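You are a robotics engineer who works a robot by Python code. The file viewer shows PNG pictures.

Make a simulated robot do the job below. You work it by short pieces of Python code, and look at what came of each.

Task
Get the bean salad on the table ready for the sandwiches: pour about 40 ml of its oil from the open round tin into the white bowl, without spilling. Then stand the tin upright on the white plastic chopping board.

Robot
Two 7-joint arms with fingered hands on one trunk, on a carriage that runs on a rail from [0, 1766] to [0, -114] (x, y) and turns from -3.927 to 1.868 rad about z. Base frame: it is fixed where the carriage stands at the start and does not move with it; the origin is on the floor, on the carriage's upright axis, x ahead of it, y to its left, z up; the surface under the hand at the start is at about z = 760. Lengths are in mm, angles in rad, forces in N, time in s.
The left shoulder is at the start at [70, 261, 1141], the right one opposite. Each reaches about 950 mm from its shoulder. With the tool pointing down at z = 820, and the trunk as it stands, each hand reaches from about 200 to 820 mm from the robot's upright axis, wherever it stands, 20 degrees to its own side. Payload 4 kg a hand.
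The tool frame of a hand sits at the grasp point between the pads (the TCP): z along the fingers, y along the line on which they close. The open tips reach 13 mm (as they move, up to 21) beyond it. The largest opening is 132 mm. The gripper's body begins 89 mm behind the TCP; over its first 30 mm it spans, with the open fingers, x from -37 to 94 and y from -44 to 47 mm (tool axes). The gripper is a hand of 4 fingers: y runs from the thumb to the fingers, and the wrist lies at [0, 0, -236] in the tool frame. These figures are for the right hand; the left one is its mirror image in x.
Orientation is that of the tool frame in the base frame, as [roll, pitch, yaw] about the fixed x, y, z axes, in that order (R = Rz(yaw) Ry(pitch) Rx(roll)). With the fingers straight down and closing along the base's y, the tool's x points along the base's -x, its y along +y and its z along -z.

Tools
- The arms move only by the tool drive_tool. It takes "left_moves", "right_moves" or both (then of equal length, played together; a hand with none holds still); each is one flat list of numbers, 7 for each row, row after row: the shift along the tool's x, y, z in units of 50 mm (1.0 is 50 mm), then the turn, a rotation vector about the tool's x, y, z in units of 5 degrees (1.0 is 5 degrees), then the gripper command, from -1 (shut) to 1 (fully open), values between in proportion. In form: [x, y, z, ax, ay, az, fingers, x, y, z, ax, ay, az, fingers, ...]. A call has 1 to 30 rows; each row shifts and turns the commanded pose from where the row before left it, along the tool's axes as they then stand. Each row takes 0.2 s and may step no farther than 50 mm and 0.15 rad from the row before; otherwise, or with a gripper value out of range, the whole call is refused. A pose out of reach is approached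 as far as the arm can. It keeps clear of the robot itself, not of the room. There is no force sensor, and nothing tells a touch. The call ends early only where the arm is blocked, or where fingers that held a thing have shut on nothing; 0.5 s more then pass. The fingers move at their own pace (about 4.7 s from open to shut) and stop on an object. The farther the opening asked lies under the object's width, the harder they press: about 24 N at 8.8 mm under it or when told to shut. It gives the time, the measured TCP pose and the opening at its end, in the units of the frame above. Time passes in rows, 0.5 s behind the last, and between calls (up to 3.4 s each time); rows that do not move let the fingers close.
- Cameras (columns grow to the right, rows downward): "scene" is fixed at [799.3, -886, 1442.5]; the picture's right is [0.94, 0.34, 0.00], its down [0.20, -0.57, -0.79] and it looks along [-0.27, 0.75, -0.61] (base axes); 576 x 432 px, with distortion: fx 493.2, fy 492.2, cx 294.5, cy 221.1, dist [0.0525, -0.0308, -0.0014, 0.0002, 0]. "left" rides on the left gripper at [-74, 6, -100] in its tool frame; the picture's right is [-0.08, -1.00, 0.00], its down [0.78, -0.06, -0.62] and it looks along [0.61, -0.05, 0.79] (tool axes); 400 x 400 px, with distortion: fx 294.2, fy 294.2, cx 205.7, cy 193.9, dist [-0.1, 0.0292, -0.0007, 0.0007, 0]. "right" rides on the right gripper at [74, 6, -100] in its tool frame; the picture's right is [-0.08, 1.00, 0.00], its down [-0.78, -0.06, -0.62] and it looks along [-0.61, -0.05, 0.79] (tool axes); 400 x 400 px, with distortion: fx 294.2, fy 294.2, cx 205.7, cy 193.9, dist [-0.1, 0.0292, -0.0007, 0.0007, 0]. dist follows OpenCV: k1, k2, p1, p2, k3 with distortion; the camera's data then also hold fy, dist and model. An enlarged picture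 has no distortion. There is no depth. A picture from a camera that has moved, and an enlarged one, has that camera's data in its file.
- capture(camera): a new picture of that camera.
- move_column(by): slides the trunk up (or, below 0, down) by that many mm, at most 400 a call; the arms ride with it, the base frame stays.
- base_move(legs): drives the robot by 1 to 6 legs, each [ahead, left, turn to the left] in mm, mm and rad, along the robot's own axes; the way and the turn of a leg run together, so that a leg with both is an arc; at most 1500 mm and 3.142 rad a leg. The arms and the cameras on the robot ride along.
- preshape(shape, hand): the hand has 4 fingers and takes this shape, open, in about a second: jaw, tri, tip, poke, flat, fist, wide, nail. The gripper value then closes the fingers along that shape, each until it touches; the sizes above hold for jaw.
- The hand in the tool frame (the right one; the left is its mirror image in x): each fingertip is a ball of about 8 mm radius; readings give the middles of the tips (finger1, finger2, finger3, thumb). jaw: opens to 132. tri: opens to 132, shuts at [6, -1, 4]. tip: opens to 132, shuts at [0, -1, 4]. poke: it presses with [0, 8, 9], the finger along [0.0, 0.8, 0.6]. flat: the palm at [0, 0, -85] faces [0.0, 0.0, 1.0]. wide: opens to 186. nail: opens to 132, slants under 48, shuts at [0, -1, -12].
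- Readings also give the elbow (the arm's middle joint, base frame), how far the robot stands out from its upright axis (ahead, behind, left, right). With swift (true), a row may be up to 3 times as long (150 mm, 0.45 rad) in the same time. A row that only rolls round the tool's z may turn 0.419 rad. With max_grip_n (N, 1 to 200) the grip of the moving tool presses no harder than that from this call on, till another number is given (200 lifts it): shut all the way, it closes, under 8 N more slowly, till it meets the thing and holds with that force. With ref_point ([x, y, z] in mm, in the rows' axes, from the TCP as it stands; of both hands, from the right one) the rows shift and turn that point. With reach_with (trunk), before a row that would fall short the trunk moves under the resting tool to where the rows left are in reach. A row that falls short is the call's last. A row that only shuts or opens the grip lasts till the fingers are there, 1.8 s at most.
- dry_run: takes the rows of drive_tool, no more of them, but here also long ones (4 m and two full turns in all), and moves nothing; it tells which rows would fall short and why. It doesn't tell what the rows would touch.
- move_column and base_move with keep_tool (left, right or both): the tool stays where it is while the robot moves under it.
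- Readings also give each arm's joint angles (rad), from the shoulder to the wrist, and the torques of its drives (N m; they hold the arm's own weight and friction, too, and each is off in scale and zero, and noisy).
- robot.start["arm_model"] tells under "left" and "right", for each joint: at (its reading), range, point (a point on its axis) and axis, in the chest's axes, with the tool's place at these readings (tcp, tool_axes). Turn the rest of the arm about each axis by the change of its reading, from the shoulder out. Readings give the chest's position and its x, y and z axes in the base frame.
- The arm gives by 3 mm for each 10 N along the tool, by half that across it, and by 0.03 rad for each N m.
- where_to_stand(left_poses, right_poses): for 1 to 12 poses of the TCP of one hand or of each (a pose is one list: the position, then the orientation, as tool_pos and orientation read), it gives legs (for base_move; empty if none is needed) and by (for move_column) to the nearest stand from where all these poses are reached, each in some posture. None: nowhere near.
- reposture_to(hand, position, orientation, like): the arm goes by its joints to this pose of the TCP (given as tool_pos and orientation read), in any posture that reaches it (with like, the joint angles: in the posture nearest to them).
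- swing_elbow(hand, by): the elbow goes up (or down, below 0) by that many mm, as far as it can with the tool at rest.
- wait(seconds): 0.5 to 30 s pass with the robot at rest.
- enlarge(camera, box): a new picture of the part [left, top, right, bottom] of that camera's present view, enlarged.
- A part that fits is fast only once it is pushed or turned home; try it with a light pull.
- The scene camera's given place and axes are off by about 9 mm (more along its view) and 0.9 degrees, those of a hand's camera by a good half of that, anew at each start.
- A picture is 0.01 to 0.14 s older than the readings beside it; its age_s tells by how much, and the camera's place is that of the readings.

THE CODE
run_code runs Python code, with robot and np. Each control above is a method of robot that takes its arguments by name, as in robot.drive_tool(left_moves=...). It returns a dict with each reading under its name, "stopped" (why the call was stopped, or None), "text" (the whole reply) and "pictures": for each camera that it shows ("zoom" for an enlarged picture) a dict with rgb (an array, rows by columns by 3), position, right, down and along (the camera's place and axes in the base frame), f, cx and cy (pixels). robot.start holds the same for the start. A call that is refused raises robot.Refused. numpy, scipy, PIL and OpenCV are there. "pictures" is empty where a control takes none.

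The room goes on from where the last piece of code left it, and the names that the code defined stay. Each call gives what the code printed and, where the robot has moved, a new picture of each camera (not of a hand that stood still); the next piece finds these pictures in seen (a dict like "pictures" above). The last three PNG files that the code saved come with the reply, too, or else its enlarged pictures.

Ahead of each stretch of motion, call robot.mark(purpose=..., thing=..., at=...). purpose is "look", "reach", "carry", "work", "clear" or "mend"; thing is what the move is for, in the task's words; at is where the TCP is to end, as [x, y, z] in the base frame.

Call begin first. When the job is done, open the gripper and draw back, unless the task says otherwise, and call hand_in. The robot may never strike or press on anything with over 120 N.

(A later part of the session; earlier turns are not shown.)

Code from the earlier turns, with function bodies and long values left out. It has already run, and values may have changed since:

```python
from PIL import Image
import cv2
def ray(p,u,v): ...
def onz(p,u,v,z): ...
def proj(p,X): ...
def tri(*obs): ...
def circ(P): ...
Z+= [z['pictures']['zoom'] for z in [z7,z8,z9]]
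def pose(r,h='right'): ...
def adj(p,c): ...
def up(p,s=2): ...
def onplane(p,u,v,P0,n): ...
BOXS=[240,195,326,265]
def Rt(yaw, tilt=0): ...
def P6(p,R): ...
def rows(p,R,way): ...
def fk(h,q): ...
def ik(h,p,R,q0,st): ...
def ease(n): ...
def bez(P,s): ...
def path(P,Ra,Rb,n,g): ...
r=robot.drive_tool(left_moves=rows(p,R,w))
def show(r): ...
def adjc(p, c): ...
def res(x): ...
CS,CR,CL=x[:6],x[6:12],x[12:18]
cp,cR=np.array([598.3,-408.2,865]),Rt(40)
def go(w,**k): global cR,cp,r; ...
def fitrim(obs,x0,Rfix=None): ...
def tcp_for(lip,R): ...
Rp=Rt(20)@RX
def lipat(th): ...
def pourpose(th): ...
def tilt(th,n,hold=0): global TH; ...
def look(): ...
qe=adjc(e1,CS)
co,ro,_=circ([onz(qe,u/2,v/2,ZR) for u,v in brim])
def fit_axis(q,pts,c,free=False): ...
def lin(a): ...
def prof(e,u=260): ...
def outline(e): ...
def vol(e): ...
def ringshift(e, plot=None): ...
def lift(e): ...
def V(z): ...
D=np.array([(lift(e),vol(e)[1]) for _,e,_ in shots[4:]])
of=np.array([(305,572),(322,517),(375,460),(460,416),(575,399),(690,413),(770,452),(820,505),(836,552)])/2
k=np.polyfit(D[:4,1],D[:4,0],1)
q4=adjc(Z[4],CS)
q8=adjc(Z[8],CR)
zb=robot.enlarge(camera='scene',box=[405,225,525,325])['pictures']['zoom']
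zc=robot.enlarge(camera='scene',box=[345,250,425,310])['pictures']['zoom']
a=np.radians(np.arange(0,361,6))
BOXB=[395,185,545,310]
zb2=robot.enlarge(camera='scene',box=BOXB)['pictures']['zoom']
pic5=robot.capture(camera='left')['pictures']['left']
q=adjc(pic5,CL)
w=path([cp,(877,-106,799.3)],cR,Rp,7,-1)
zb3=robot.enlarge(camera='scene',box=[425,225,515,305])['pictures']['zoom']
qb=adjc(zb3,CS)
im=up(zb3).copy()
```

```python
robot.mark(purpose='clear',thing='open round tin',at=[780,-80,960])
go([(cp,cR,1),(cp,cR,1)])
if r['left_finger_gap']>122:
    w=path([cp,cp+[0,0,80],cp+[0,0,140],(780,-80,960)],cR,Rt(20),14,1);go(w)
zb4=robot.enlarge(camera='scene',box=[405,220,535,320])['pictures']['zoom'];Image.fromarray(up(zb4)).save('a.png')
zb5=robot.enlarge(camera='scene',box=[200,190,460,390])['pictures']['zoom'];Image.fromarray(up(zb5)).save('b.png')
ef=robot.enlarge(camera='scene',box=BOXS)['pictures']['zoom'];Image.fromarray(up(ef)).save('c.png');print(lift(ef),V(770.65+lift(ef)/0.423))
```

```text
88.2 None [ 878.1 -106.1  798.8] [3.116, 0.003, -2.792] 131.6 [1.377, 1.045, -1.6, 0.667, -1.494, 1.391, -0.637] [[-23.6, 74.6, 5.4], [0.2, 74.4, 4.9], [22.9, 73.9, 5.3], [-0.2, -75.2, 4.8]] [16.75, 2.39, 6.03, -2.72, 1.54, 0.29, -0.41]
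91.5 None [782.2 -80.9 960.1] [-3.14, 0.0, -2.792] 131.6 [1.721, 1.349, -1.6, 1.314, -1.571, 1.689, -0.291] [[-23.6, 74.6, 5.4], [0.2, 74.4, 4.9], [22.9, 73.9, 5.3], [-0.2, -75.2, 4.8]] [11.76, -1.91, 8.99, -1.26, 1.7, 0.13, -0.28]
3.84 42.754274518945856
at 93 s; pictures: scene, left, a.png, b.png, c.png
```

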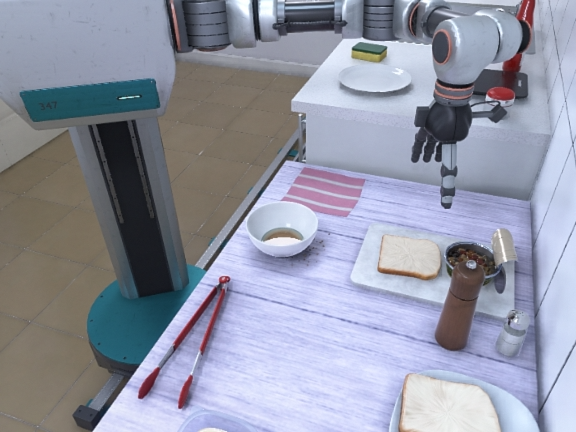

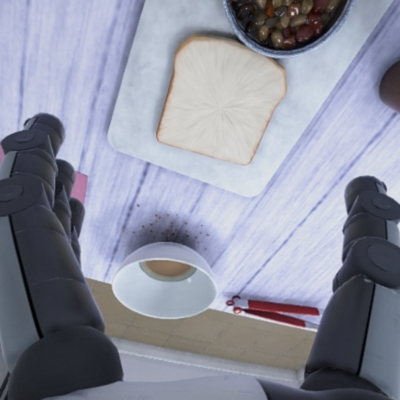

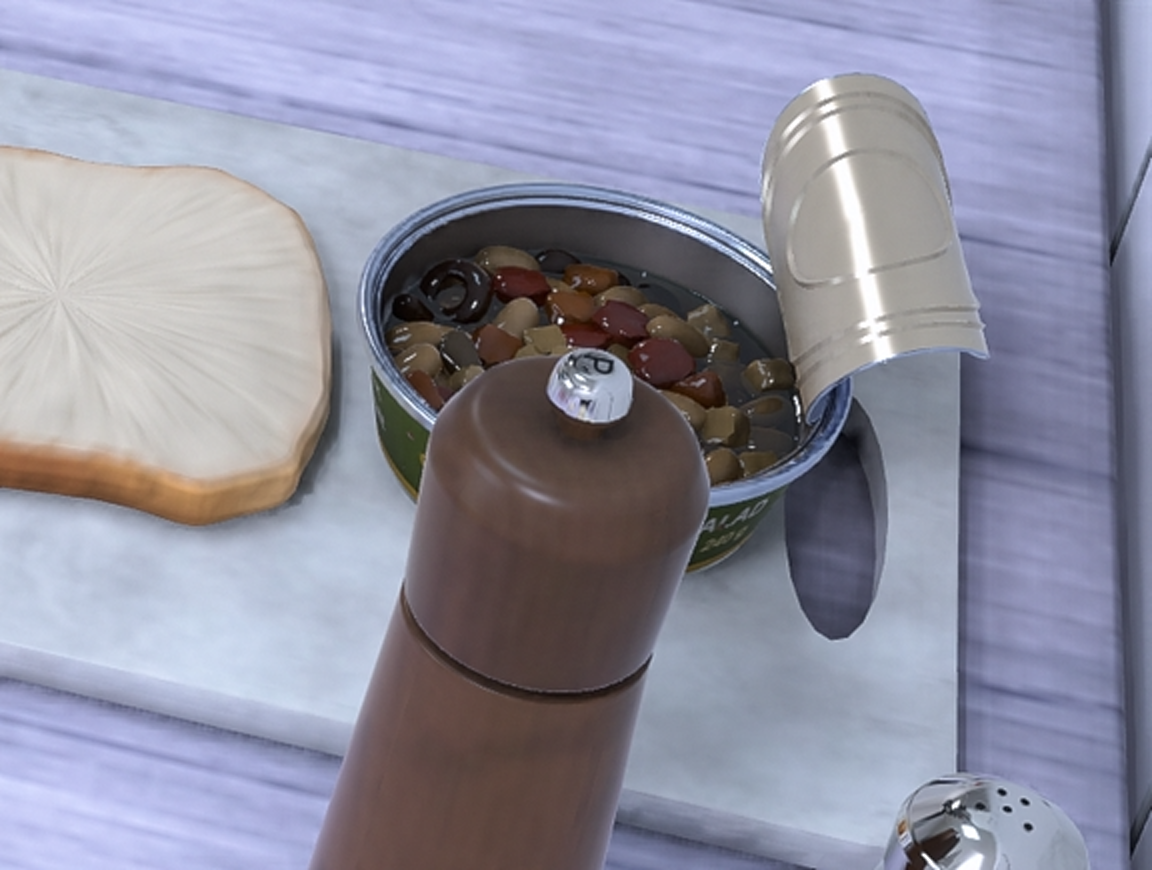

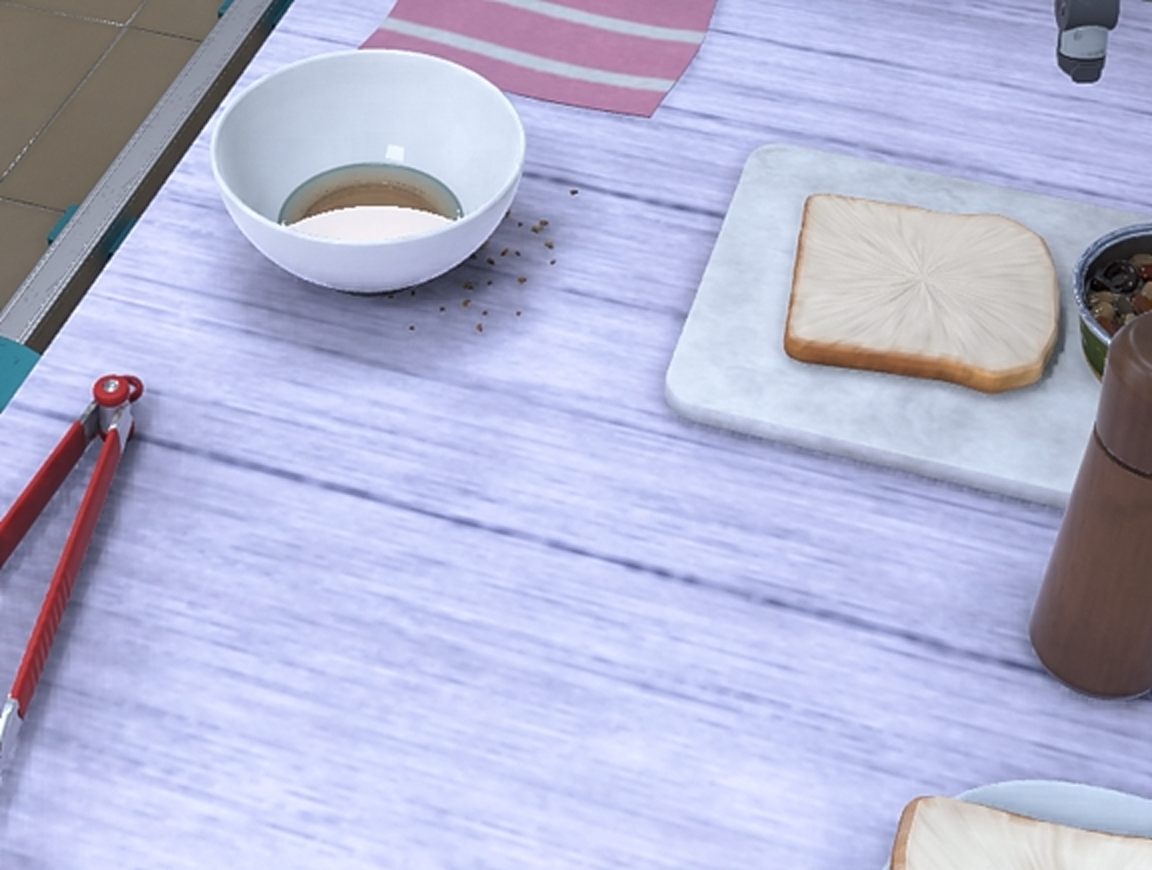

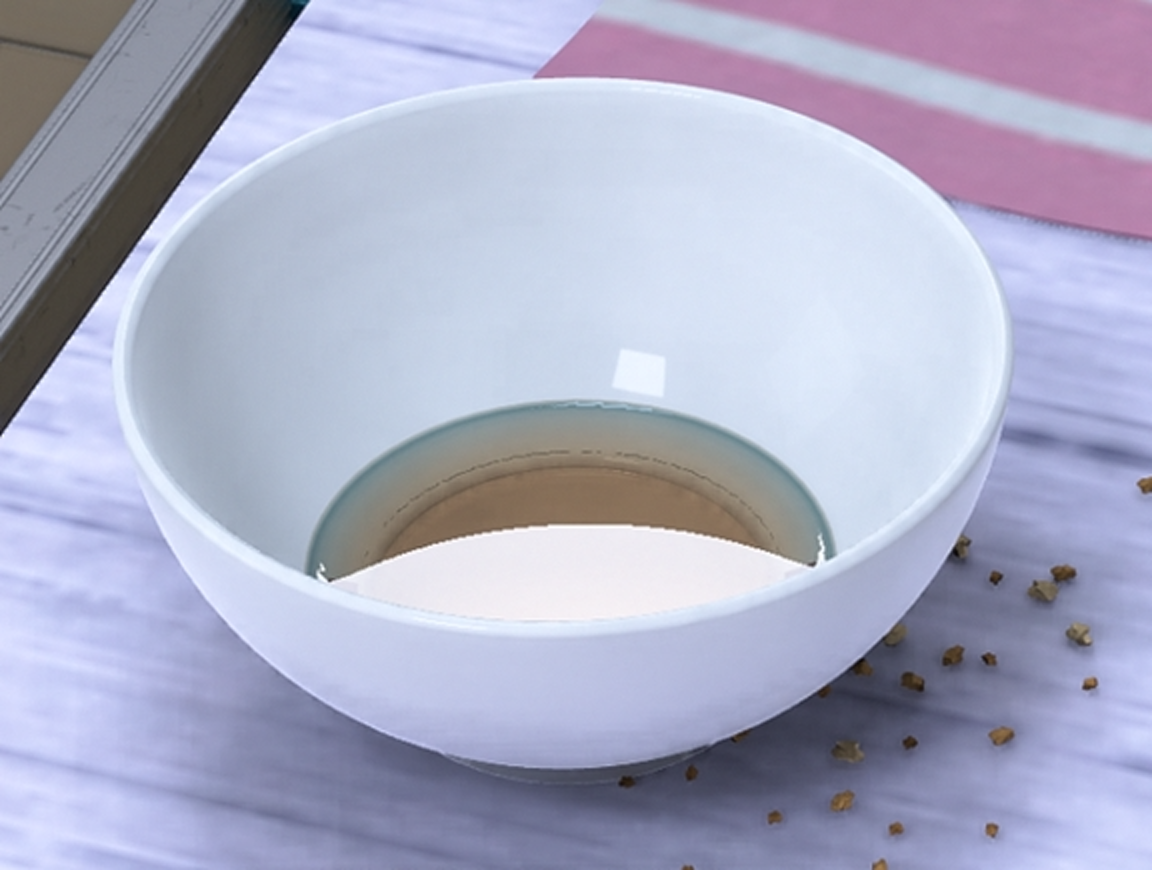

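Request:
hand_in()

```text
Handed in.
```

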